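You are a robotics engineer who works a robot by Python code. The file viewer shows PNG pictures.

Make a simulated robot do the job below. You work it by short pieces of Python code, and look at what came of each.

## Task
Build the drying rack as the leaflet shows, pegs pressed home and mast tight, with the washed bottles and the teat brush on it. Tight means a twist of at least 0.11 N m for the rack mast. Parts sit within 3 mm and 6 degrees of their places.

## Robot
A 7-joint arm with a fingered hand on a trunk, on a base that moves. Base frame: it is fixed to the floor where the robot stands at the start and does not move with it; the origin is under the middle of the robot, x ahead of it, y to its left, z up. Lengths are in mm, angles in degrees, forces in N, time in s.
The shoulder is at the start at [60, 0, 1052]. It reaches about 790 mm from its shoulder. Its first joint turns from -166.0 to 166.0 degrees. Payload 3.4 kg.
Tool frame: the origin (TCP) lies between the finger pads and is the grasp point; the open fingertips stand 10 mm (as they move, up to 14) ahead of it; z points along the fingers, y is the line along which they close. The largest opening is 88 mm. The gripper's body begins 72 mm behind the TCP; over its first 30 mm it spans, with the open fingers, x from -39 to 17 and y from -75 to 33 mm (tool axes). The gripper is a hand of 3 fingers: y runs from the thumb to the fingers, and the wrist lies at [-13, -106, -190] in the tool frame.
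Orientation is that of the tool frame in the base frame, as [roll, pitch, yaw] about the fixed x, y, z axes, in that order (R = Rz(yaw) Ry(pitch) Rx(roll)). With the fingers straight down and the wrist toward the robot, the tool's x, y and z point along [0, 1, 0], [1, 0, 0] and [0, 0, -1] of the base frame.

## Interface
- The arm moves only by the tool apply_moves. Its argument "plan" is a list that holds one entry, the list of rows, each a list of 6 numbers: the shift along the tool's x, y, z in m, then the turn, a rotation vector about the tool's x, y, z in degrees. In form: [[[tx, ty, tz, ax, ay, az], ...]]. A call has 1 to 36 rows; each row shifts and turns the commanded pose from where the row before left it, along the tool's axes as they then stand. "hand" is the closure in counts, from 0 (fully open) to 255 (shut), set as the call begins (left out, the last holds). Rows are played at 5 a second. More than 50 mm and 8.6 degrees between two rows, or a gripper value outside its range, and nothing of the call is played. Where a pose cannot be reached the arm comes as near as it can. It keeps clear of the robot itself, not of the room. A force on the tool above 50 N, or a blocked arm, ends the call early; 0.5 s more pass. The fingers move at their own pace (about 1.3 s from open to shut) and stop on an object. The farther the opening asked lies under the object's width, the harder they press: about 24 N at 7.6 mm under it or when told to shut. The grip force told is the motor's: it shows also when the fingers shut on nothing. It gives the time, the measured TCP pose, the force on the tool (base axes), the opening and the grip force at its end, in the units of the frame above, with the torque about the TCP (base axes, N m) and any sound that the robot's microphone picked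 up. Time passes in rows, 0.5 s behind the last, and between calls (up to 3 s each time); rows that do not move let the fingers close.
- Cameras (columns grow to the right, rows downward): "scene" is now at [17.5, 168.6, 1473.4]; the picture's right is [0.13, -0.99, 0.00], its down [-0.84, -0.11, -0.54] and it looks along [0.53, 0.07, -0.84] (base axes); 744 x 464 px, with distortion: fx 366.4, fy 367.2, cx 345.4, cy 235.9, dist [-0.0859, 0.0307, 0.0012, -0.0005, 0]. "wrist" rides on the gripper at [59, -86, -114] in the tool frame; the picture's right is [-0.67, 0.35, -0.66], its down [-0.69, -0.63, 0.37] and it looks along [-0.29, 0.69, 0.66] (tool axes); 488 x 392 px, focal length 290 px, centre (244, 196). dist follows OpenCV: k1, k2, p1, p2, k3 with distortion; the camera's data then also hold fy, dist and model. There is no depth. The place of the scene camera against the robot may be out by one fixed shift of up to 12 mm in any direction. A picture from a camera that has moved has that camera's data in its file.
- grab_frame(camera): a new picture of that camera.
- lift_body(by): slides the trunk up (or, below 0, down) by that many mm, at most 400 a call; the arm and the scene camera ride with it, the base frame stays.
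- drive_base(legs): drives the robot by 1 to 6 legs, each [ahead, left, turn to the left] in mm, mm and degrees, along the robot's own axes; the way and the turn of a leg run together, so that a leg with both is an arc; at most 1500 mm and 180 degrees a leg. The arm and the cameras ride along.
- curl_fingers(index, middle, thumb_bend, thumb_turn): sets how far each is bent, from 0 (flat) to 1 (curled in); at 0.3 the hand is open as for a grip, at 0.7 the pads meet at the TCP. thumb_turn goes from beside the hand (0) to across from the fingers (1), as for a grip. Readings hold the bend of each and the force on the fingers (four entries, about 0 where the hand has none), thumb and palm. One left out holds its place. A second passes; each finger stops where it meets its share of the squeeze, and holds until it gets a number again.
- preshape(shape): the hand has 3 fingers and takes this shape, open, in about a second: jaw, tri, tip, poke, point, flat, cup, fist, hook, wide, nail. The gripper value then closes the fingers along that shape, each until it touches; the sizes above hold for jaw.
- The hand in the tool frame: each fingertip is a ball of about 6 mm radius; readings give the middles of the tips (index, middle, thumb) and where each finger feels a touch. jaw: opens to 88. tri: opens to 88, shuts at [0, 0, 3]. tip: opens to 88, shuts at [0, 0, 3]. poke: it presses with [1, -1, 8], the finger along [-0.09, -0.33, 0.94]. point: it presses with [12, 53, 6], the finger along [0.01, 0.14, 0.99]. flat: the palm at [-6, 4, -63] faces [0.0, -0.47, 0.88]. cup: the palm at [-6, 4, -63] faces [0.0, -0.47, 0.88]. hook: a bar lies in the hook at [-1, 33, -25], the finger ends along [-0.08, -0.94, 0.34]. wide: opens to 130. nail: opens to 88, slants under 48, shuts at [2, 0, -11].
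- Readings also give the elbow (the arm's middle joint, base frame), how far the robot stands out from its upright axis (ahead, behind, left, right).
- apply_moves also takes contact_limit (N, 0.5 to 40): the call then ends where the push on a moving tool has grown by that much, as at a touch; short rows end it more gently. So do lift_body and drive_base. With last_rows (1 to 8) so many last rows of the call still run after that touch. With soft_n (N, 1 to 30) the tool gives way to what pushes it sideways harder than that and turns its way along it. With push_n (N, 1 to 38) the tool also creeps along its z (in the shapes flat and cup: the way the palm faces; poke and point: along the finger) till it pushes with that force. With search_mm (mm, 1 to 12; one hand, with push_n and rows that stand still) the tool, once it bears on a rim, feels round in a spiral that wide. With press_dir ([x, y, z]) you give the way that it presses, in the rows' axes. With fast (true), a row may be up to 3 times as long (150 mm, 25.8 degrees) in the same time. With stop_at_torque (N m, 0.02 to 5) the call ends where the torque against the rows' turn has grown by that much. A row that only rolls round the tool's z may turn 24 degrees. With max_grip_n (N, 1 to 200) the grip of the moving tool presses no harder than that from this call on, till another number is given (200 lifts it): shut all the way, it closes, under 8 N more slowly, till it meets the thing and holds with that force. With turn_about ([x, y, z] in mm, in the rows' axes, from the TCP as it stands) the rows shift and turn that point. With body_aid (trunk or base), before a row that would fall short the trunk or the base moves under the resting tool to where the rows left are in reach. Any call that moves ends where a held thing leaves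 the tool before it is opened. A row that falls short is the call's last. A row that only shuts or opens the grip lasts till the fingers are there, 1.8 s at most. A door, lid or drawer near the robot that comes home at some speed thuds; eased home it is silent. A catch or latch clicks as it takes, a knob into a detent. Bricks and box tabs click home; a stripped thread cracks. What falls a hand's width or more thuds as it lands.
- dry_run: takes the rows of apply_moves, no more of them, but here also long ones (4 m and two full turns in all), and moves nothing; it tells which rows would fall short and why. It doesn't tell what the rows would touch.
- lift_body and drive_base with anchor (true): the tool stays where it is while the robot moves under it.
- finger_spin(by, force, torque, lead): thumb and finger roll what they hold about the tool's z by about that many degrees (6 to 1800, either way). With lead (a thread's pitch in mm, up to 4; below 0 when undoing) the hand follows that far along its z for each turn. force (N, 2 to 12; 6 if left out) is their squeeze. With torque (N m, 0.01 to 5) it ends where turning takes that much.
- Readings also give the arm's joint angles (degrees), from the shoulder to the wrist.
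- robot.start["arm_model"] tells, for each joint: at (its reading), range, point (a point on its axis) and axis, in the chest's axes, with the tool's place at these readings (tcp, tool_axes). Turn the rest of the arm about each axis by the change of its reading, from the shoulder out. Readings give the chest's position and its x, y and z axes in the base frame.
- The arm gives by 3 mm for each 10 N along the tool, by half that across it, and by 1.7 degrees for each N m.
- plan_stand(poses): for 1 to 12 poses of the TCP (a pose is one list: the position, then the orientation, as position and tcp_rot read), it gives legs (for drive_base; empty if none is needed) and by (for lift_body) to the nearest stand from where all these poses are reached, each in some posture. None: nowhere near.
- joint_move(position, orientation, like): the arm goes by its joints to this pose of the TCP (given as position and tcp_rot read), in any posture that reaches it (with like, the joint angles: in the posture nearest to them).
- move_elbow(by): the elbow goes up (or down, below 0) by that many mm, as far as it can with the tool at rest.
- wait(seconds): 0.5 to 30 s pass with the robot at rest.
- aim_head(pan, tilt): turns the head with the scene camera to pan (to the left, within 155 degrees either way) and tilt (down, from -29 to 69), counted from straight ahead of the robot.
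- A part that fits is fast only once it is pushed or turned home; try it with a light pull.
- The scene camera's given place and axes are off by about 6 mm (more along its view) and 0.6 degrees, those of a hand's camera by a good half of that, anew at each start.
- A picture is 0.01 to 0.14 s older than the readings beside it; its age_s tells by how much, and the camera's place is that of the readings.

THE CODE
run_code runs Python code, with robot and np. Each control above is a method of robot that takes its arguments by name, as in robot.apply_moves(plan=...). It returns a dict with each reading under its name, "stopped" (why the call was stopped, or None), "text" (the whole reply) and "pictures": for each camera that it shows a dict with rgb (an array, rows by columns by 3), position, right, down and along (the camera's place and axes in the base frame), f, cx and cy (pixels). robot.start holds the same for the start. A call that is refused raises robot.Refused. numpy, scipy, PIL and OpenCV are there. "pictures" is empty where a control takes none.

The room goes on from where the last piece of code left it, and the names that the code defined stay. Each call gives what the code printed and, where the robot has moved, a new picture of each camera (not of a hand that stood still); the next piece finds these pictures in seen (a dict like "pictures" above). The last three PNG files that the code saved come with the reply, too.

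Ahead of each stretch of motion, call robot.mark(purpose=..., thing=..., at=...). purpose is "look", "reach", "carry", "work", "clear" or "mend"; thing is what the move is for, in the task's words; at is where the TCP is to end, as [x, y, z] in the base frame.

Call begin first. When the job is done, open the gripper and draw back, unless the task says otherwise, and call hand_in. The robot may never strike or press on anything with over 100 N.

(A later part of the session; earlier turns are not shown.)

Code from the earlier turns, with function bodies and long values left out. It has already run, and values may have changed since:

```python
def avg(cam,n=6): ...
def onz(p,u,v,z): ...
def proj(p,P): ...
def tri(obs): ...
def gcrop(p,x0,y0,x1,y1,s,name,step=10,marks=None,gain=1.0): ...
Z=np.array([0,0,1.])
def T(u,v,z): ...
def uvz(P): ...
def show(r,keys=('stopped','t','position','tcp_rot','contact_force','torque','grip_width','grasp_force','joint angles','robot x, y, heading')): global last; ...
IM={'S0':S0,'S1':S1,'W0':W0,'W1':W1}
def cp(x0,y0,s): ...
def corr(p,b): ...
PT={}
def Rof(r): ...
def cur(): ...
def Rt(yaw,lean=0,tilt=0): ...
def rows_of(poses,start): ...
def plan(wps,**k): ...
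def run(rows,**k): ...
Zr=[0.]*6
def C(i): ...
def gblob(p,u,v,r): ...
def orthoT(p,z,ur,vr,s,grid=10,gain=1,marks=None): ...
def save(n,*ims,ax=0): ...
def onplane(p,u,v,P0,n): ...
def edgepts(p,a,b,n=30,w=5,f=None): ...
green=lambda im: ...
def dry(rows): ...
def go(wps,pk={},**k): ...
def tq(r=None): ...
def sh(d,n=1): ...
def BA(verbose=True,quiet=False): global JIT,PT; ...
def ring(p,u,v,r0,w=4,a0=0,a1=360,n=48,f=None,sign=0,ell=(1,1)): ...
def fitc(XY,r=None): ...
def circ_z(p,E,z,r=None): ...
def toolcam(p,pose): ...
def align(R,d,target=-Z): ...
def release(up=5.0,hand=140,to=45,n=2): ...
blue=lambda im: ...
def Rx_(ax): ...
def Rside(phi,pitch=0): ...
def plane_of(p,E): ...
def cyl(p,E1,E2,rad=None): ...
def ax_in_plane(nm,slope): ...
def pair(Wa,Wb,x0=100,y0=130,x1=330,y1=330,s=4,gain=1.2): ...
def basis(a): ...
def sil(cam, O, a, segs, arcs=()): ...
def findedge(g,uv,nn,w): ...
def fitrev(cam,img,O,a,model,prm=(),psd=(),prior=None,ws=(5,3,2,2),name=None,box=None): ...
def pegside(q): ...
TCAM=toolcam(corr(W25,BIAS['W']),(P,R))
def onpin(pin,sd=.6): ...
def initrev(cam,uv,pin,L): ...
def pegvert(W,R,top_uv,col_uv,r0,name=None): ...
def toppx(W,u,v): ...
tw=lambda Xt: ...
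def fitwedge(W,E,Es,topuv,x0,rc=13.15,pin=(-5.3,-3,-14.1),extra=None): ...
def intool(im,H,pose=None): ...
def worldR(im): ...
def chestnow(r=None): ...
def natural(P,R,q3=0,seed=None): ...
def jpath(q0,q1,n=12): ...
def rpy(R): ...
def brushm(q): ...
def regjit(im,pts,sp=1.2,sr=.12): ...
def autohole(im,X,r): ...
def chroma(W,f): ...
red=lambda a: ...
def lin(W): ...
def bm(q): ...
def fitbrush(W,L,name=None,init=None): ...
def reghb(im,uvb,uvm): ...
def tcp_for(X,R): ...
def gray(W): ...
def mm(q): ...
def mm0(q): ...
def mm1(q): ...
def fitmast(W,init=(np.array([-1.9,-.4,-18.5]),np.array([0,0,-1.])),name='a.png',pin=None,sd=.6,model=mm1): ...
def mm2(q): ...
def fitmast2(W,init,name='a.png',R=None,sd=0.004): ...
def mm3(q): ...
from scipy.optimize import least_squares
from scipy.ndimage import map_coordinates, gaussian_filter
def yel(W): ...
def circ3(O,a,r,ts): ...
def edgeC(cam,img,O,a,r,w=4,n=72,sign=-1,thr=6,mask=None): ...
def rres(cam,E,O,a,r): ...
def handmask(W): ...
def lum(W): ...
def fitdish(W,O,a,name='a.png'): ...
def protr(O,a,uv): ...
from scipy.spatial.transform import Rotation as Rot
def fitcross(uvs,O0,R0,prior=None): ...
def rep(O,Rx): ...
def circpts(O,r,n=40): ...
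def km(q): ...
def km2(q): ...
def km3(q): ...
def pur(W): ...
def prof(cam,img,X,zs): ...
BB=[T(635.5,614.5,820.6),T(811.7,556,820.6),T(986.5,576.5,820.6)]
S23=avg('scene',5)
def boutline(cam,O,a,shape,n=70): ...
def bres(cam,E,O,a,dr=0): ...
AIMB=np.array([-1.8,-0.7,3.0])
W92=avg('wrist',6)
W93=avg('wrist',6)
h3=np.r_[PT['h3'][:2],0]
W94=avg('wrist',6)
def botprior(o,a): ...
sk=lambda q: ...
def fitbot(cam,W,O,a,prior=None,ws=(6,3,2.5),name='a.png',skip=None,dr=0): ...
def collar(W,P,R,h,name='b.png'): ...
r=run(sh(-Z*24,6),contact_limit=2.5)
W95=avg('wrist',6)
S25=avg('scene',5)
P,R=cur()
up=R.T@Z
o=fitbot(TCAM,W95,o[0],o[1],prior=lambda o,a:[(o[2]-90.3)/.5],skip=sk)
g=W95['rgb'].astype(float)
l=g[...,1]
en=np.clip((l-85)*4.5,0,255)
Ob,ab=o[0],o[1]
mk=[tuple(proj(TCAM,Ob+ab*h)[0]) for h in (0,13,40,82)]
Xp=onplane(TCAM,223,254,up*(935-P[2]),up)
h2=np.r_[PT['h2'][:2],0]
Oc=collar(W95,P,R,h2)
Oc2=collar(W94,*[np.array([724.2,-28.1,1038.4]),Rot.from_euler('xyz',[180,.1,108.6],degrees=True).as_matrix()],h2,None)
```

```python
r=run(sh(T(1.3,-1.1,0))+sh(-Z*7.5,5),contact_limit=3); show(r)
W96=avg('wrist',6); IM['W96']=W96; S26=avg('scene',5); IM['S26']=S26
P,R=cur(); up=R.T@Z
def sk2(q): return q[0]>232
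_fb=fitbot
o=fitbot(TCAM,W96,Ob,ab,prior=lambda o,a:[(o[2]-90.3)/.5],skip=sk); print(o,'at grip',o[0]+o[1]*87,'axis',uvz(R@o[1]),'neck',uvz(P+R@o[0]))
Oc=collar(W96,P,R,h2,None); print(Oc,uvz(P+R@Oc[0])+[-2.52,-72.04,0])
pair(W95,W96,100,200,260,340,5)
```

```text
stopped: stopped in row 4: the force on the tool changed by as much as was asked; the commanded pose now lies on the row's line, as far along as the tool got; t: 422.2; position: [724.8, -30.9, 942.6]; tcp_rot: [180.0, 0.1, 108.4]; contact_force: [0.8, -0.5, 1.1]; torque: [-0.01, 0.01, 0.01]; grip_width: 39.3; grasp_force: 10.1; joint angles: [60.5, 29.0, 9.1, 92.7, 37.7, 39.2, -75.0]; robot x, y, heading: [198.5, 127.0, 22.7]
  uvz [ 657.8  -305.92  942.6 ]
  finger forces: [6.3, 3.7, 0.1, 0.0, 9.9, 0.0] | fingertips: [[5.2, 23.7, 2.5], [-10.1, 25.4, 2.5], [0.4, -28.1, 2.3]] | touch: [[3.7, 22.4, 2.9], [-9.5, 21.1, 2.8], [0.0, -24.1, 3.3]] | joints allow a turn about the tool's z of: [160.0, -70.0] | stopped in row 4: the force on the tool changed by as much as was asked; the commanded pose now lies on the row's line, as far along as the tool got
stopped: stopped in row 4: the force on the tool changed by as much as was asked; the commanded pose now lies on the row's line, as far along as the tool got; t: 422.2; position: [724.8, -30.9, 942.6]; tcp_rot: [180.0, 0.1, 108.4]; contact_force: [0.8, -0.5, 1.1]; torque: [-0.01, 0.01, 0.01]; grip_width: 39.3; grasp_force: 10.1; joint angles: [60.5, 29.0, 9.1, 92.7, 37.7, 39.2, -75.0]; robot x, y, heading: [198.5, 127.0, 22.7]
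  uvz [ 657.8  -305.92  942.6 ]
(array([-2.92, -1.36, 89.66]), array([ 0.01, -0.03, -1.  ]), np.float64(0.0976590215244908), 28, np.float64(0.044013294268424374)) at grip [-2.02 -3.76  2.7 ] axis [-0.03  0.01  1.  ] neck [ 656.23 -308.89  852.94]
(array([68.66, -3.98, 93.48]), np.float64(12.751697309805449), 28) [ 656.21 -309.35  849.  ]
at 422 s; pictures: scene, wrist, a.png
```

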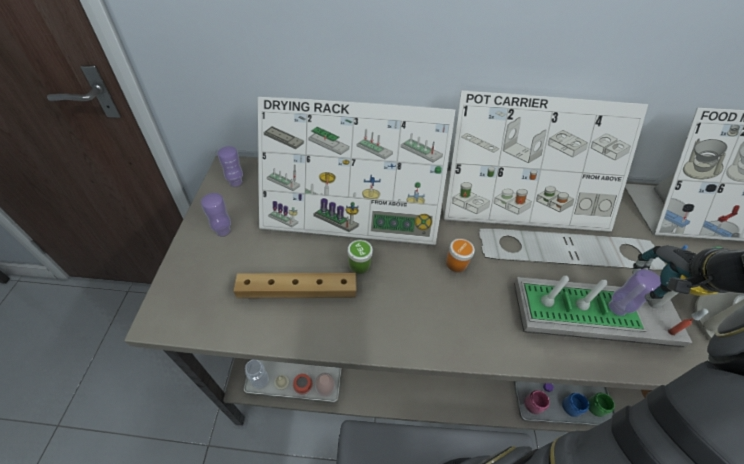

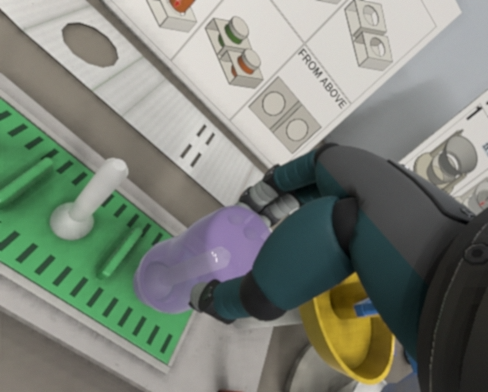

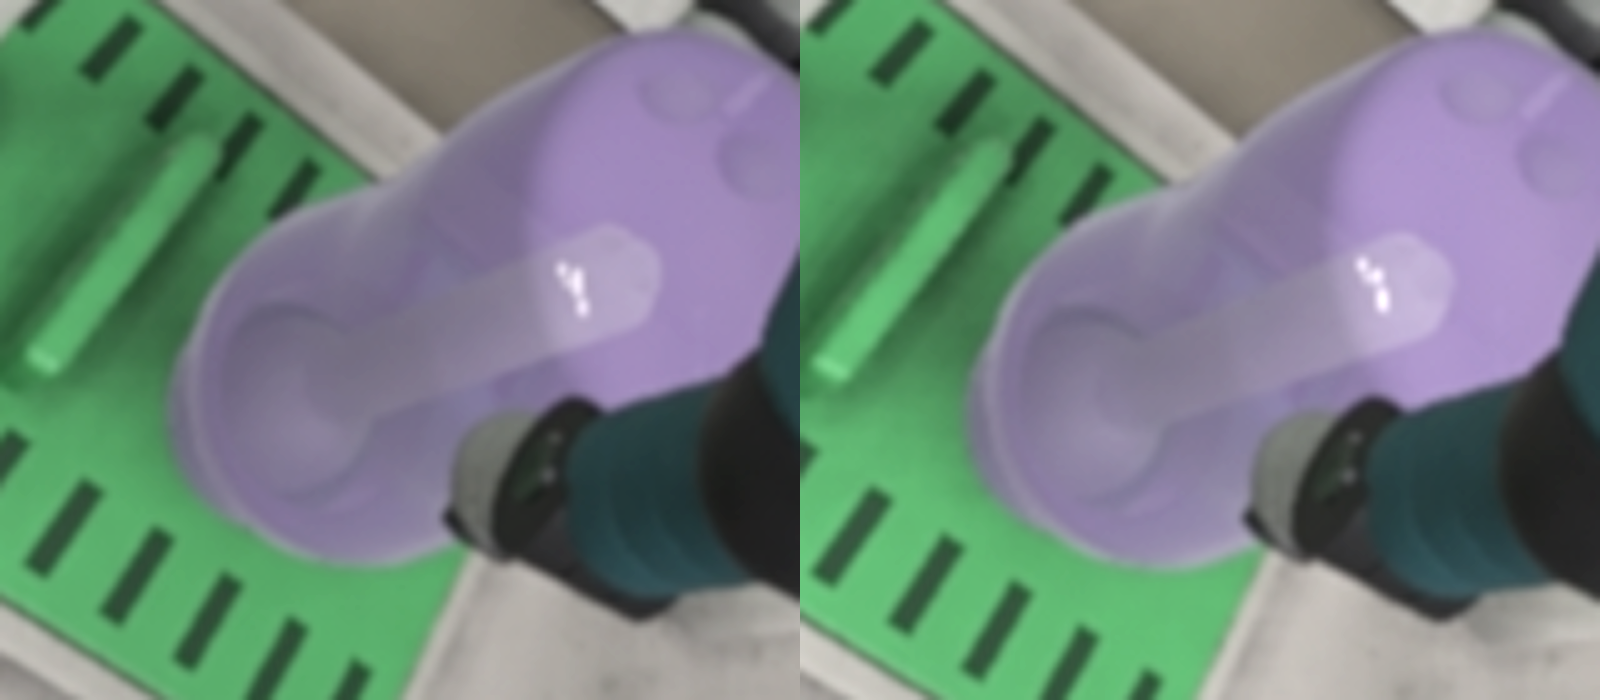

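```python
ims=[]
for W in (W95,W96):
    l=W['rgb'].astype(float)[...,1]; m=l[255:305,140:180].mean(); en=np.clip((l-m)*9+128,0,255)
    ims.append(dict(W,rgb=np.dstack([en]*3).astype(np.uint8)))
pair(ims[0],ims[1],125,245,195,315,11,1.0)
# mat height from the scene camera: neck outline against circles at two heights
cS=C('S26'); h3s=PT['h3'].copy()
mk=[]
gcrop(S26,595,285,645,325,18,'b.png',gain=1.3,step=5,marks=[tuple(p) for p in proj(cS,circ3(np.r_[h3s[:2],848],Z,17.8,np.linspace(0,6.28,30)))])
gcrop(S23,595,285,645,325,18,'c.png',gain=1.3,step=5,marks=[tuple(p) for p in proj(cS,circ3(np.r_[h3s[:2],848],Z,12.9,np.linspace(0,6.28,30)))])
```

```text
at 422 s; pictures: a.png, b.png, c.png
```

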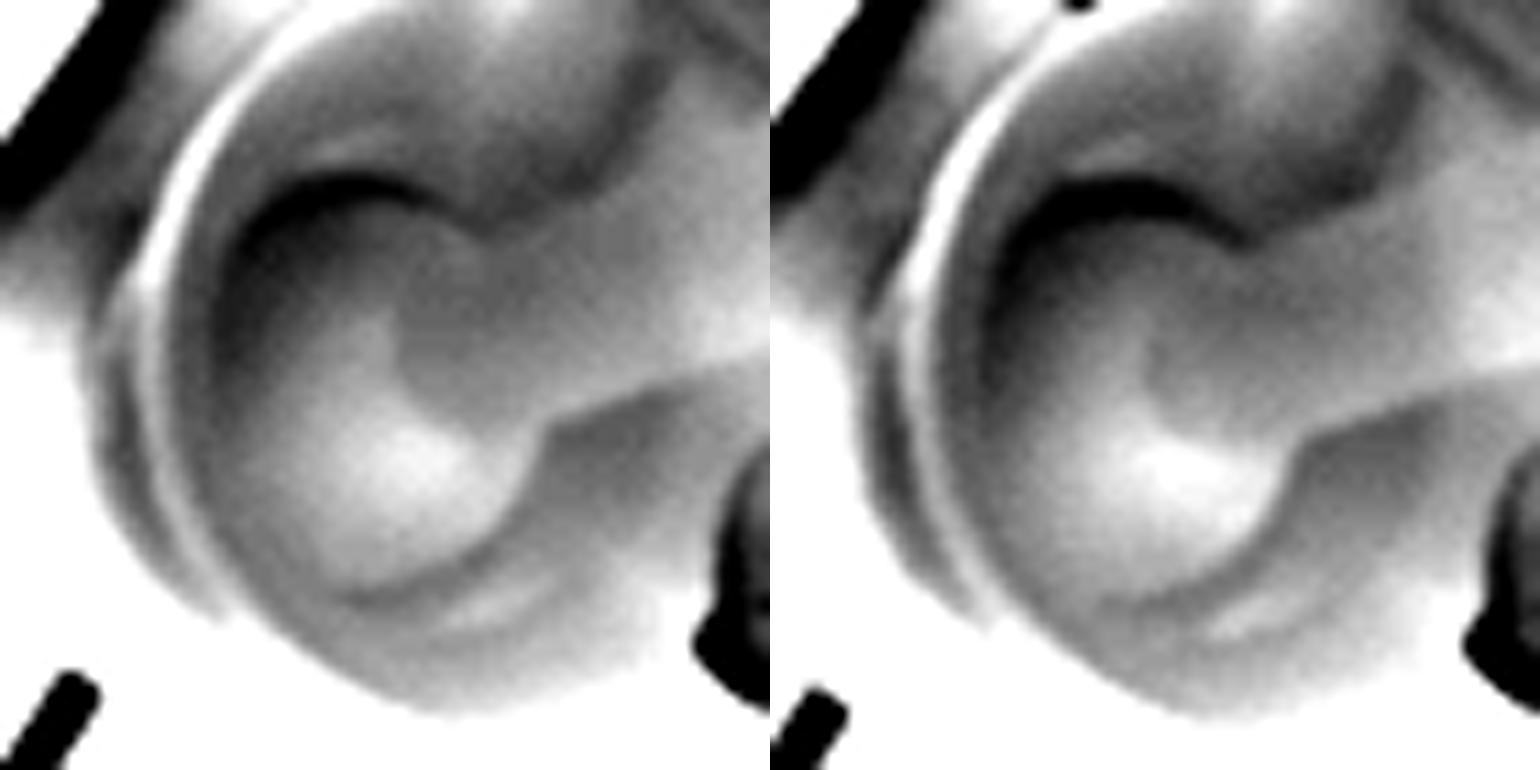

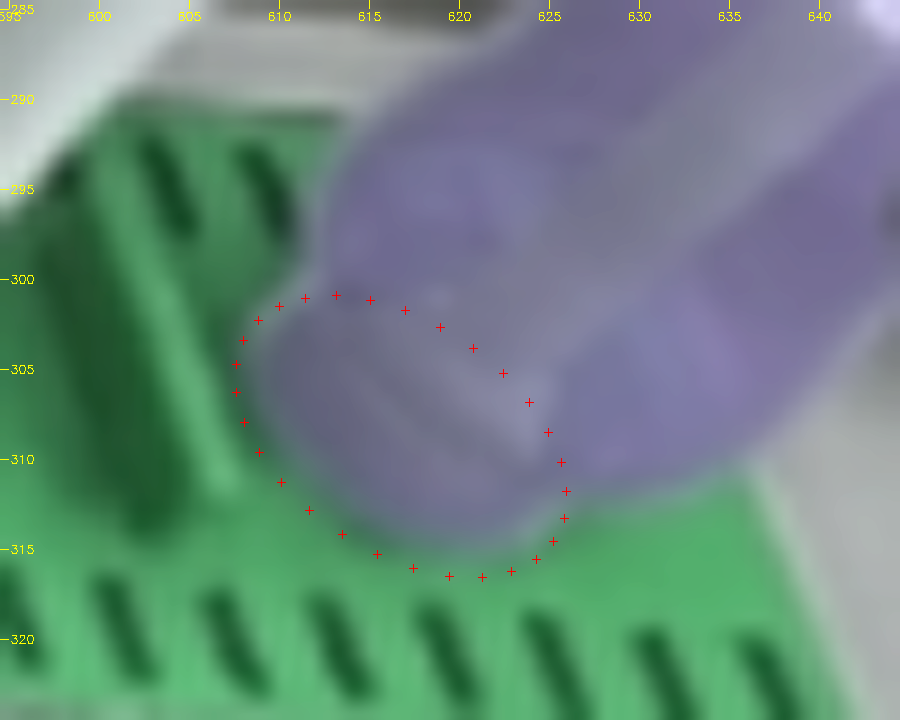

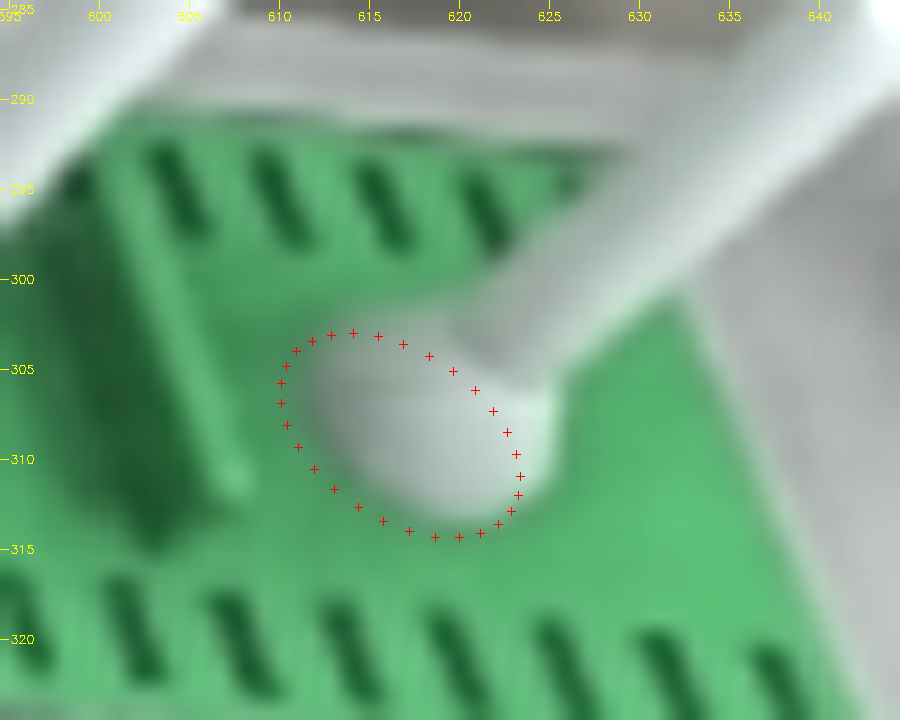

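```python
P,R=cur()
robot.mark(purpose="clear",thing="washed bottle",at=list(map(float,P+Z*100)))
r=run([Zr]*2,hand=62,max_grip_n=200); show(r)
W97=avg('wrist',6); IM['W97']=W97
P,R=cur()
o=fitbot(TCAM,W97,o[0],o[1],prior=lambda o,a:[(o[2]-90.3)/.7],skip=sk,name='c.png'); print(o,'axis',uvz(R@o[1]),'neck',uvz(P+R@o[0]))
gcrop(IM['S0'],0,230,420,464,3.4,'a.png',gain=1.8,step=20)
gcrop(S23,120,320,440,464,4.4,'b.png',gain=1.8,step=20)
```

```text
stopped: None; t: 423.9; position: [724.8, -31.0, 942.3]; tcp_rot: [180.0, 0.1, 108.4]; contact_force: [0.9, -0.6, 0.8]; torque: [-0.01, 0.02, -0.01]; grip_width: 68.1; grasp_force: 0.0; joint angles: [60.6, 29.0, 9.2, 92.8, 37.9, 39.1, -75.2]; robot x, y, heading: [198.5, 127.0, 22.7]
  uvz [ 657.76 -306.01  942.3 ]
  mean force: [0.01, 0.08, 0.25] | finger forces: [0.0, 0.1, 0.0, 0.1, 0.0, 0.1] | fingertips: [[5.1, 39.0, 3.3], [-9.9, 39.9, 3.0], [-0.2, -40.7, 2.6]] | joints allow a turn about the tool's z of: [160.0, -70.0]
stopped: None; t: 423.9; position: [724.8, -31.0, 942.3]; tcp_rot: [180.0, 0.1, 108.4]; contact_force: [0.9, -0.6, 0.8]; torque: [-0.01, 0.02, -0.01]; grip_width: 68.1; grasp_force: 0.0; joint angles: [60.6, 29.0, 9.2, 92.8, 37.9, 39.1, -75.2]; robot x, y, heading: [198.5, 127.0, 22.7]
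  uvz [ 657.76 -306.01  942.3 ]
(array([-4.22,  5.41, 90.49]), array([ 0.02, -0.08, -1.  ]), np.float64(0.09911673748297112), 20, np.float64(-0.033563313809079176)) axis [-0.08  0.03  1.  ] neck [ 662.85 -310.77  851.81]
at 424 s; pictures: scene, wrist, c.png, a.png, b.png
```

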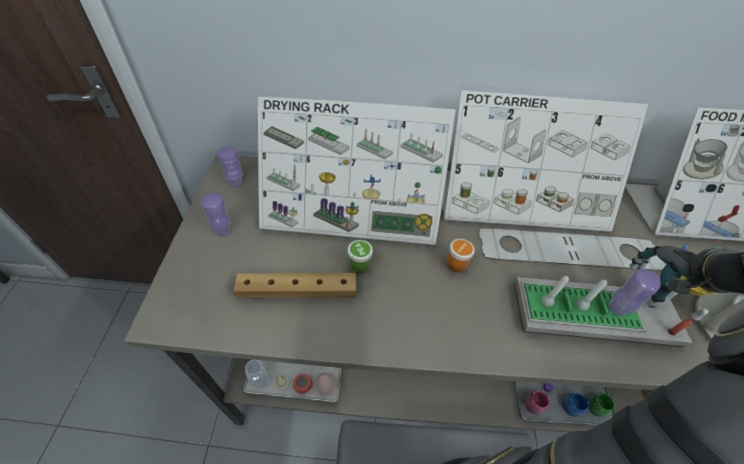

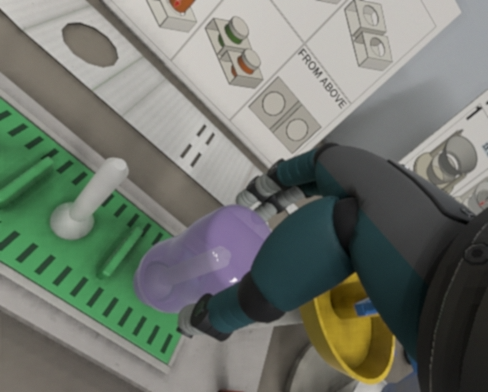

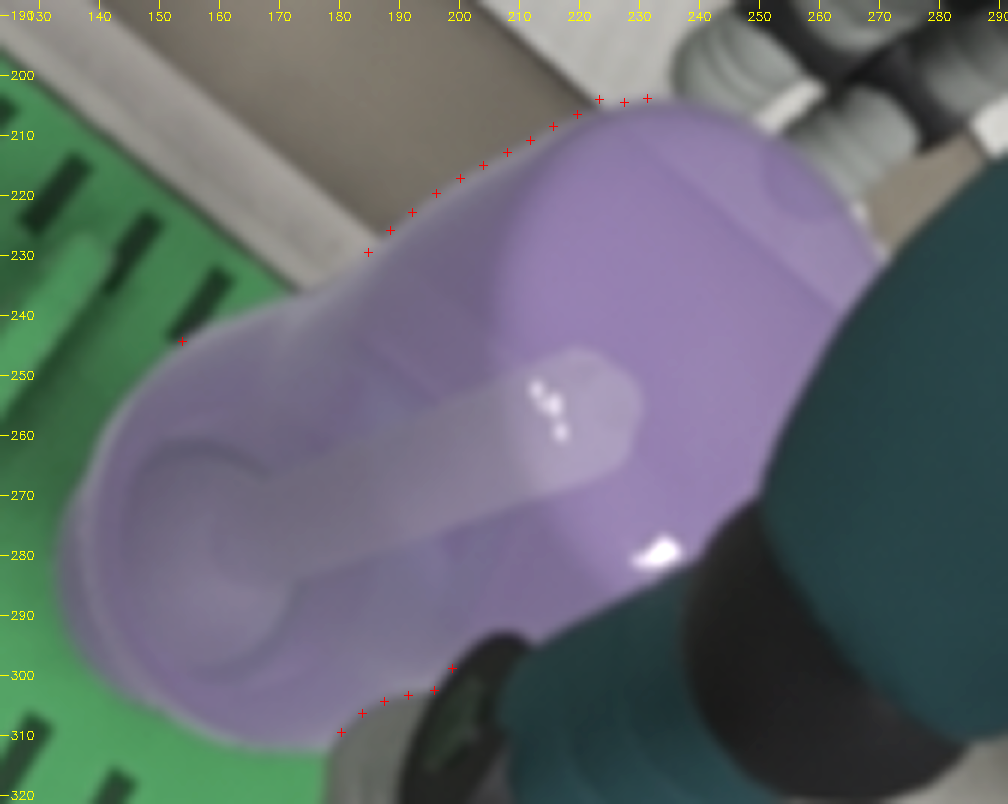

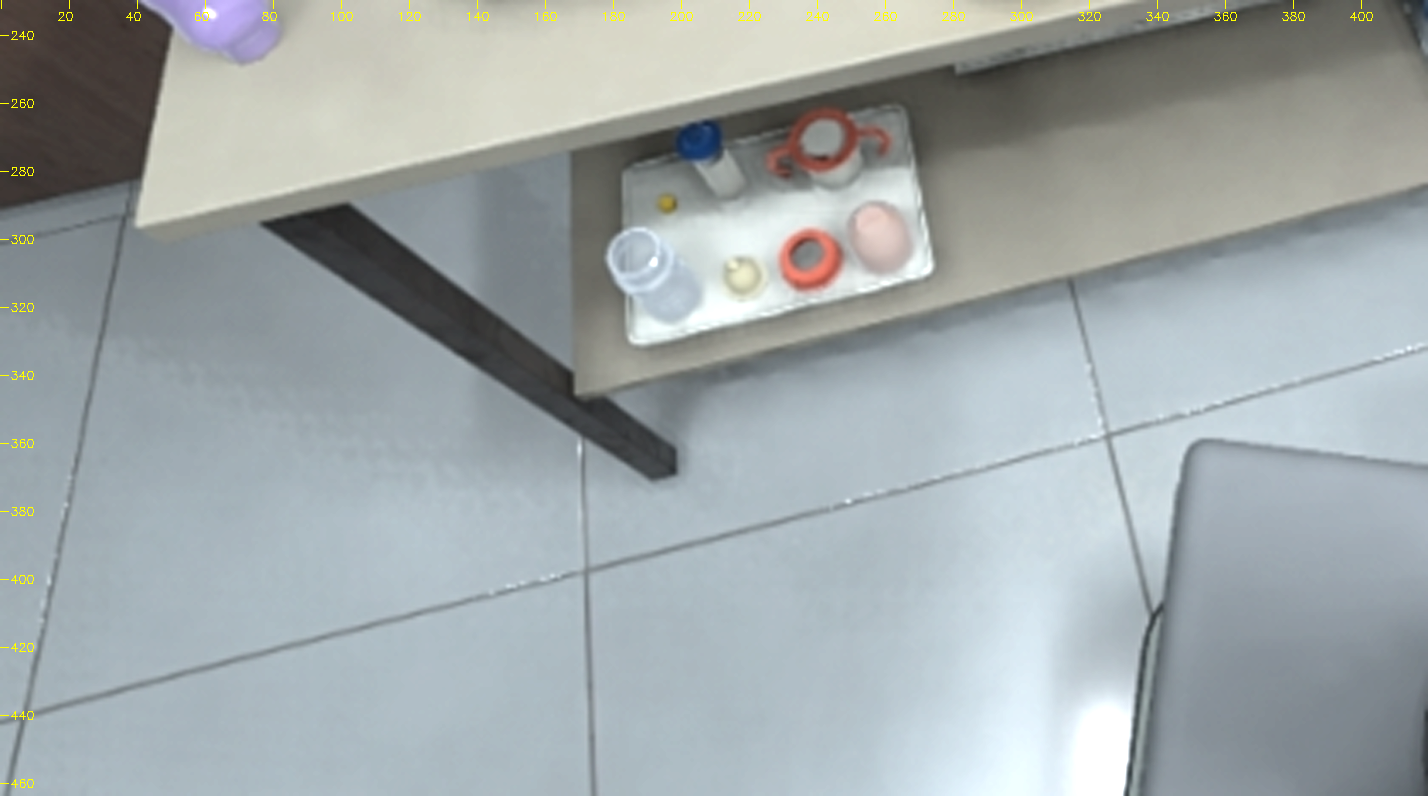

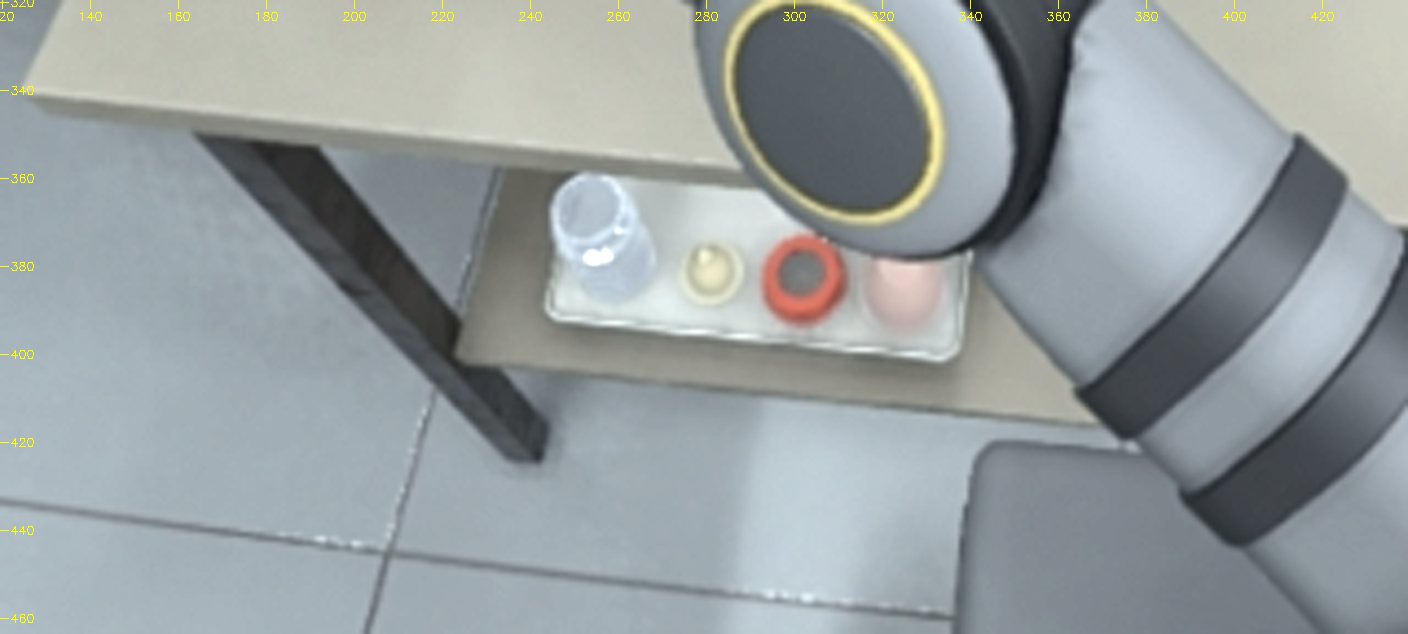

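```python
c0,c1=C('S0'),C('S23')
for a,b in [((169,345.5),(223,401)),((191.5,370.5),(236,424.5)),((198.5,368.7),(243,424))]:
    X=tri([(c0,*a),(c1,*b)]); print(uvz(X[0]),X[1])
print(uvz(onz(c1,236,424.5,0)),uvz(onz(c1,243,424,0)))
for z in (200,250,300): print(z,uvz(onz(c1,360,420.5,z)))
Rb3=Rt(5,0); P3=BB[2]+Z*90
poses=[list(map(float,P3))+rpy(Rb3),list(map(float,P3+Z*45))+rpy(Rb3)]
print(robot.plan_stand(poses=poses)['text'])
```

```text
[553.21 613.9  309.57] [0.8, 0.8]
[545.18 640.37  27.12] [1.2, 1.2]
[556.74 624.74  -8.68] [1.1, 1.1]
[550.78 647.17   0.  ] [555.39 621.25   0.  ]
200 [564.36 187.81 200.  ]
250 [552.68 188.74 250.  ]
300 [541.   189.68 300.  ]
legs: [[300.0, 300.0, 0.0]]
by: -200.0
at 424 s; pictures: scene, wrist
```

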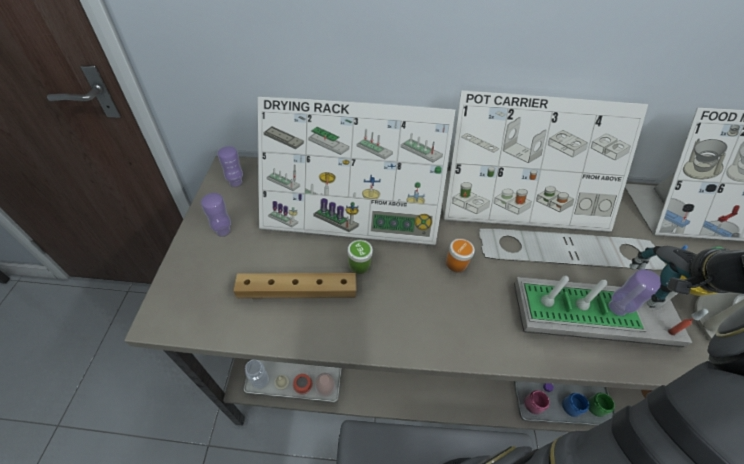

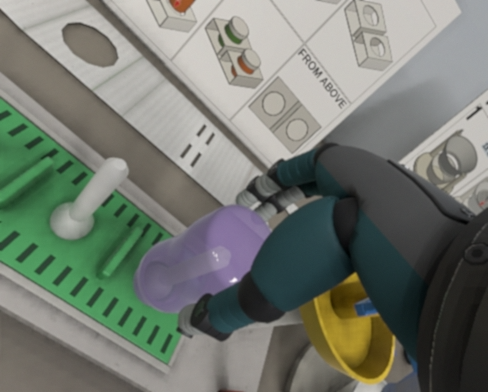

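```python
P,R=cur()
Rb3=Rt(7,0)
wps=[(P+Z*75,R),(T(720,-120,1040),Rt(0,0)),(T(770,126,1010),Rb3)]
r=go(wps,dict(blend=55)); show(r)
robot.mark(purpose="reach",thing="washed bottle",at=list(map(float,BB[2]+Z*90)))
r=robot.drive_base(legs=[[26,450,0]]); last=r; show(r)
b=r['robot x, y, heading']; print(uvz(np.array([b[0],b[1],0.])))
S27=avg('scene',5); IM['S27']=S27; W98=avg('wrist',5); IM['W98']=W98
```

```text
stopped: None; t: 428.0; position: [664.0, 411.3, 1010.6]; tcp_rot: [179.6, 0.2, 119.4]; contact_force: [-0.3, -0.2, -0.2]; torque: [-0.02, -0.01, -0.03]; grip_width: 67.8; grasp_force: 0.0; joint angles: [8.3, 12.2, 19.2, 103.6, -11.9, 27.9, 11.1]; robot x, y, heading: [198.5, 127.1, 22.7]
  uvz [ 770.85  125.89 1010.6 ]
  finger forces: [0.0, 0.1, 0.0, 0.0, 0.0, 0.0] | fingertips: [[5.1, 39.0, 3.3], [-9.9, 39.9, 3.0], [-0.2, -40.7, 2.6]] | joints allow a turn about the tool's z of: [120.0, -120.0]
stopped: None; t: 428.0; position: [664.0, 411.3, 1010.6]; tcp_rot: [179.6, 0.2, 119.4]; contact_force: [-0.3, -0.2, -0.2]; torque: [-0.02, -0.01, -0.03]; grip_width: 67.8; grasp_force: 0.0; joint angles: [8.3, 12.2, 19.2, 103.6, -11.9, 27.9, 11.1]; robot x, y, heading: [198.5, 127.1, 22.7]
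  uvz [ 770.85  125.89 1010.6 ]
stopped: None; t: 430.9; position: [512.7, 838.7, 1010.4]; tcp_rot: [179.6, 0.2, 119.4]; contact_force: [-0.3, -0.6, 0.0]; torque: [0.01, -0.02, 0.02]; grip_width: 67.8; grasp_force: 0.1; joint angles: [8.3, 12.1, 19.2, 103.7, -11.9, 27.9, 11.0]; robot x, y, heading: [49.5, 551.1, 22.8]
  uvz [ 794.63  578.66 1010.4 ]
[256.63 490.21   0.  ]
at 431 s; pictures: scene, wrist
```

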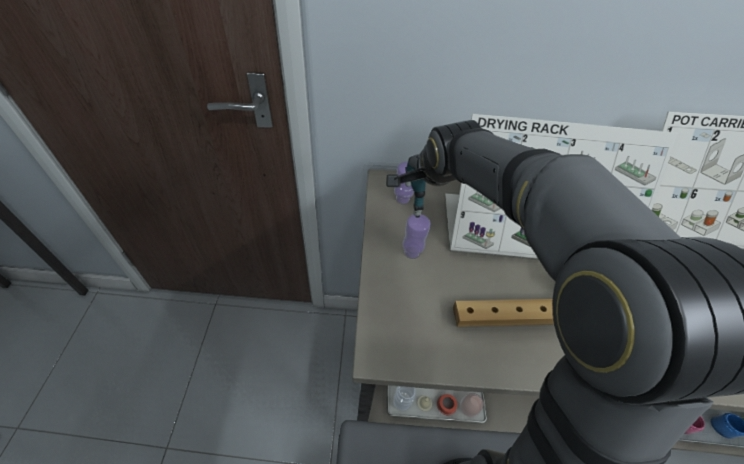

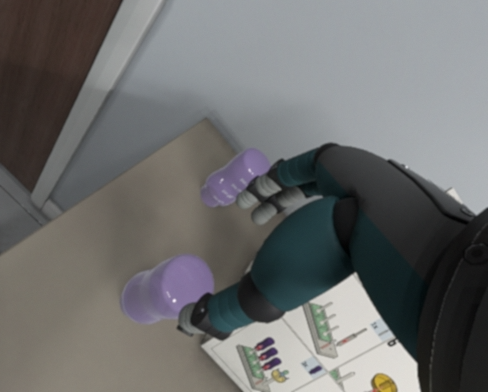

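```python
P,R=cur(); up=R.T@Z
for k in (1,2):
    O0=R.T@(BB[k]-P)
    o=fitbot(TCAM,W98,O0,up,prior=lambda o,a:np.r_[(a-up)/.002,((o-O0)@up)/.3],name='abc'[k]+'.png',skip=(lambda q:q[0]>180 and q[1]>285) if k==1 else (lambda q:q[0]>232 and q[1]>172)); print(o,uvz(P+R@o[0]))
    if k==2: B3=P+R@o[0]
B3=(B3+BB[2])/2; B3[2]=820.6
Pb=B3+Z*87-Rb3@AIMB
wps=[(T(930,577,985),Rb3),(Pb+Z*44,Rb3)]
rows=plan(wps+[(Pb,Rb3)]); print(dry(rows))
r=go(wps,hand=52); show(r)
W99=avg('wrist',6); IM['W99']=W99
P,R=cur(); up=R.T@Z; O0=R.T@(B3-P)
o=fitbot(TCAM,W99,O0,up,prior=lambda o,a:np.r_[(a-up)/.003,((o-O0)@up)/.5],skip=lambda q:q[0]>172 and q[1]>288); print(o,uvz(P+R@o[0]))
```

```text
(array([-25.75,  13.07, 189.54]), array([-0.01, -0.  , -1.  ]), np.float64(0.20305238941348236), 66, np.float64(0.07819197478822382)) [812.09 554.16 821.05]
(array([-28.59, 187.22, 191.18]), array([ 0.01,  0.01, -1.  ]), np.float64(0.26563375688509794), 55, np.float64(0.08741468619824033)) [985.33 572.27 820.63]
True
8 rows: would fall short: row 8 (row 8: the arm is stretched; short by 4.0 mm and 0.0 degrees; the last pose is in reach with the trunk moved by 50.0 mm; with body_aid the robot looks for a place from which the rows are in reach)
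fingertips at the last pose, as now bent (base frame): [[723.0, 934.0, 952.0], [730.0, 921.0, 952.0], [656.0, 891.0, 952.0]]
Traceback (most recent call last):
  File "code177", line 10, in <module>
    r=go(wps,hand=52); show(r)
  File "code25", line 9, in go
    raise RuntimeError('not in reach')
RuntimeError: not in reach
at 431 s; pictures: scene, wrist, b.png, c.png
```

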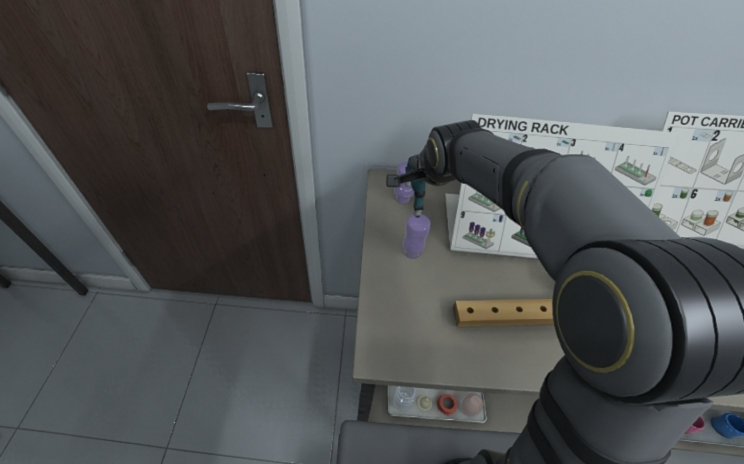

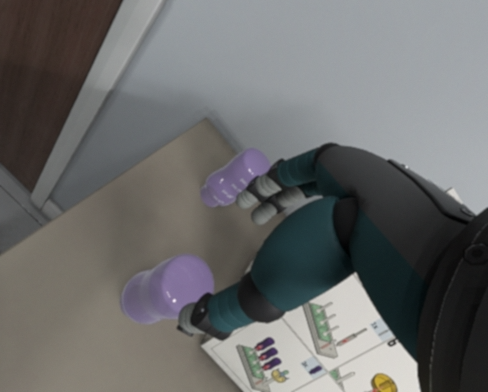

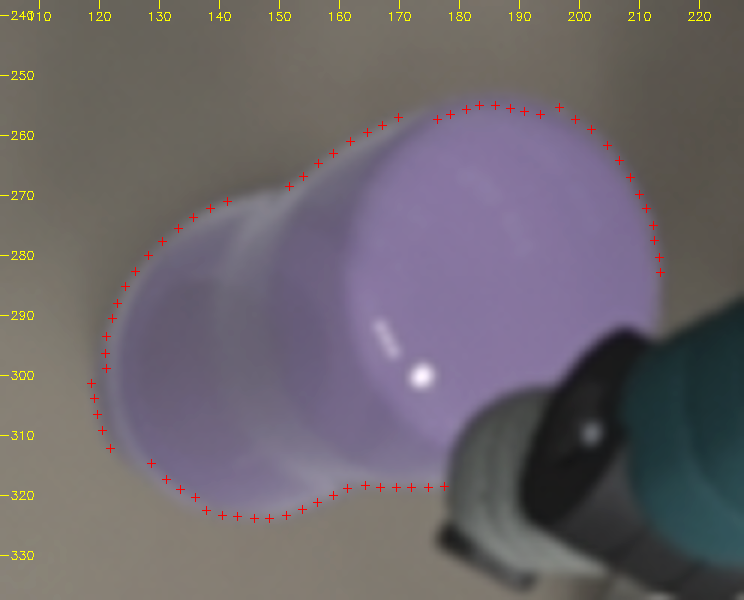

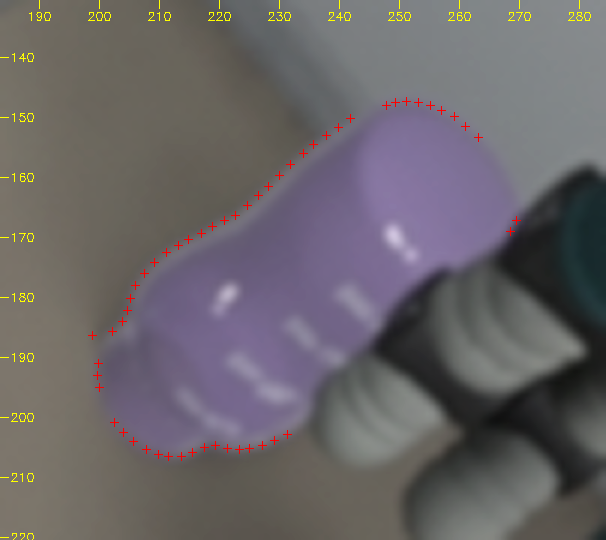

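```python
sg=1 if uvz(Rt(7,0,3)[:,2])[0]>0 else -1
Rpre=Rt(7,0,3*sg)
wps=[(T(930,576,975),Rpre),(Pb+Z*36,Rpre)]
r=go(wps,hand=52); show(r)
W99=avg('wrist',6); IM['W99']=W99
P,R=cur(); up=R.T@Z; O0=R.T@(B3-P)
o=fitbot(TCAM,W99,O0,up,prior=lambda o,a:np.r_[(a-up)/.003,((o-O0)@up)/.5],skip=lambda q:q[0]>172 and q[1]>288); print(o,uvz(P+R@o[0]),uvz(P+R@(o[0]+o[1]*87)))
```

```text
stopped: None; t: 433.1; position: [692.1, 909.1, 948.0]; tcp_rot: [177.1, -0.1, 119.4]; contact_force: [0.0, 0.3, -0.4]; torque: [-0.01, -0.01, -0.01]; grip_width: 71.5; grasp_force: 0.1; joint angles: [-0.6, 65.4, 16.5, 31.8, -17.1, 44.1, 3.4]; robot x, y, heading: [49.5, 551.0, 22.8]
  uvz [987.31 575.04 948.  ]
  finger forces: [0.1, 0.0, 0.0, 0.0, 0.1, 0.1] | fingertips: [[5.9, 41.1, 3.0], [-9.2, 41.4, 3.1], [-0.4, -41.5, 3.2]] | joints allow a turn about the tool's z of: [20.0, -10.0]
stopped: None; t: 433.1; position: [692.1, 909.1, 948.0]; tcp_rot: [177.1, -0.1, 119.4]; contact_force: [0.0, 0.3, -0.4]; torque: [-0.01, -0.01, -0.01]; grip_width: 71.5; grasp_force: 0.1; joint angles: [-0.6, 65.4, 16.5, 31.8, -17.1, 44.1, 3.4]; robot x, y, heading: [49.5, 551.0, 22.8]
  uvz [987.31 575.04 948.  ]
(array([ -2.43,  -7.56, 124.62]), array([ 0.01,  0.04, -1.  ]), np.float64(0.13312027371621582), 67, np.float64(0.07365363237761358)) [986.35 572.7  823.16] [985.36 573.2  910.15]
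at 433 s; pictures: scene, wrist, a.png
```

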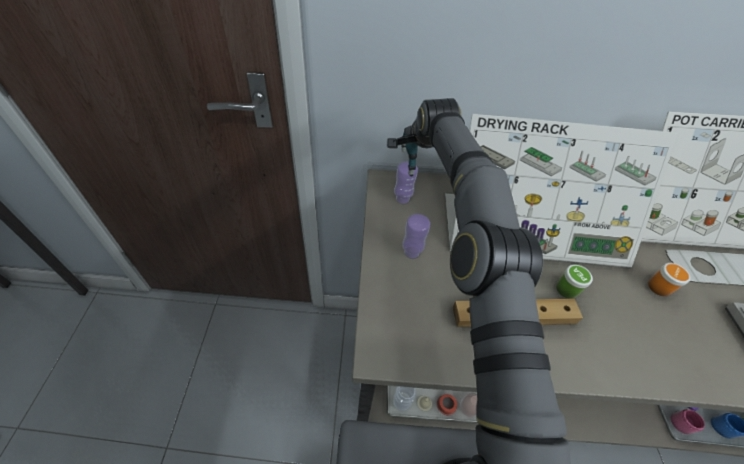

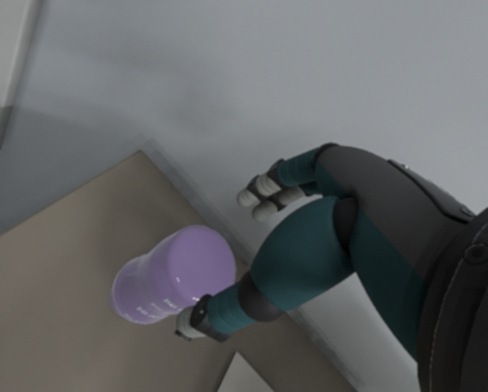

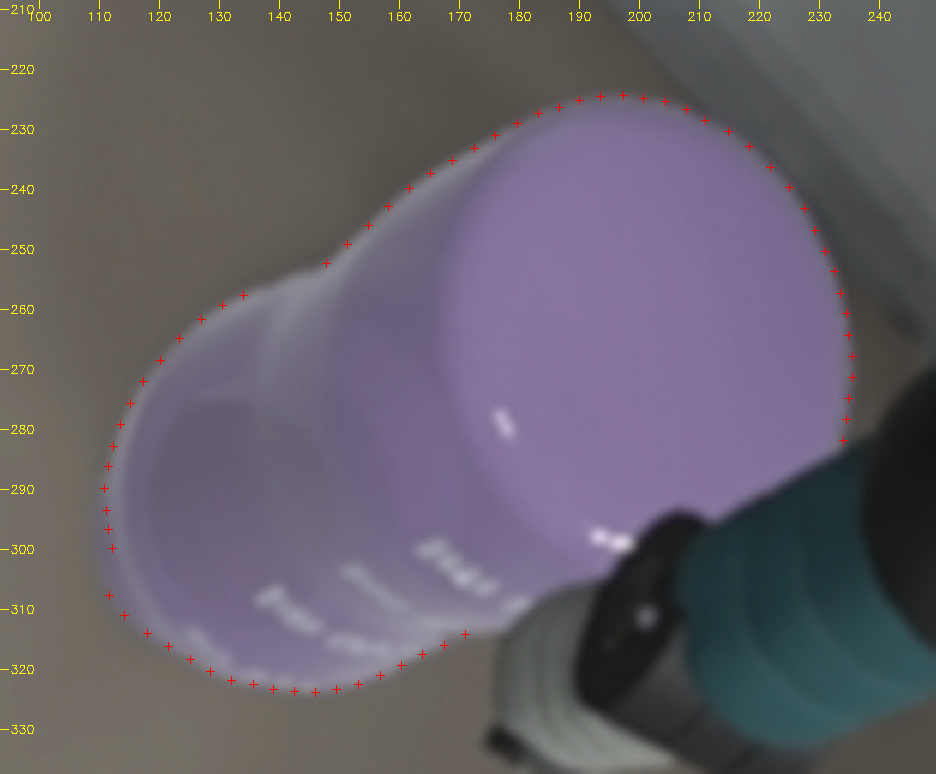

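```python
Pb=T(986.0,572.8,908.3)-Rb3@AIMB
r=go([(Pb,Rb3)],dict(vmax=12,acc=6)); show(r)
W100=avg('wrist',6); IM['W100']=W100
P,R=cur(); up=R.T@Z; O0=AIMB-up*87
skg=lambda q:q[0]>232 or (q[0]>172 and q[1]>285)
o=fitbot(TCAM,W100,O0,up,prior=lambda o,a:np.r_[(a-up)/.003,((o-O0)@up)/1.0],skip=skg); print(o,'at grip',o[0]+o[1]*87)
```

```text
stopped: None; t: 434.4; position: [692.6, 909.6, 910.4]; tcp_rot: [179.7, 0.0, 119.5]; contact_force: [-0.5, 0.1, -0.3]; torque: [-0.02, -0.01, 0.02]; grip_width: 71.5; grasp_force: 0.0; joint angles: [-1.8, 72.3, 16.3, 24.8, -16.9, 46.5, 2.4]; robot x, y, heading: [49.5, 551.0, 22.8]
  uvz [987.97 575.31 910.4 ]
  finger forces: [0.1, 0.1, 0.0, 0.0, 0.1, 0.0] | fingertips: [[5.9, 41.1, 3.0], [-9.2, 41.4, 3.1], [-0.4, -41.5, 3.2]] | joints allow a turn about the tool's z of: [20.0, 0.0]
stopped: None; t: 434.4; position: [692.6, 909.6, 910.4]; tcp_rot: [179.7, 0.0, 119.5]; contact_force: [-0.5, 0.1, -0.3]; torque: [-0.02, -0.01, 0.02]; grip_width: 71.5; grasp_force: 0.0; joint angles: [-1.8, 72.3, 16.3, 24.8, -16.9, 46.5, 2.4]; robot x, y, heading: [49.5, 551.0, 22.8]
  uvz [987.97 575.31 910.4 ]
(array([-2.58, -1.33, 89.78]), array([ 0.01,  0.01, -1.  ]), np.float64(0.09410432967491644), 35, np.float64(0.023967644566695867)) at grip [-2.04 -0.86  2.78]
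at 434 s; pictures: scene, wrist, a.png
```

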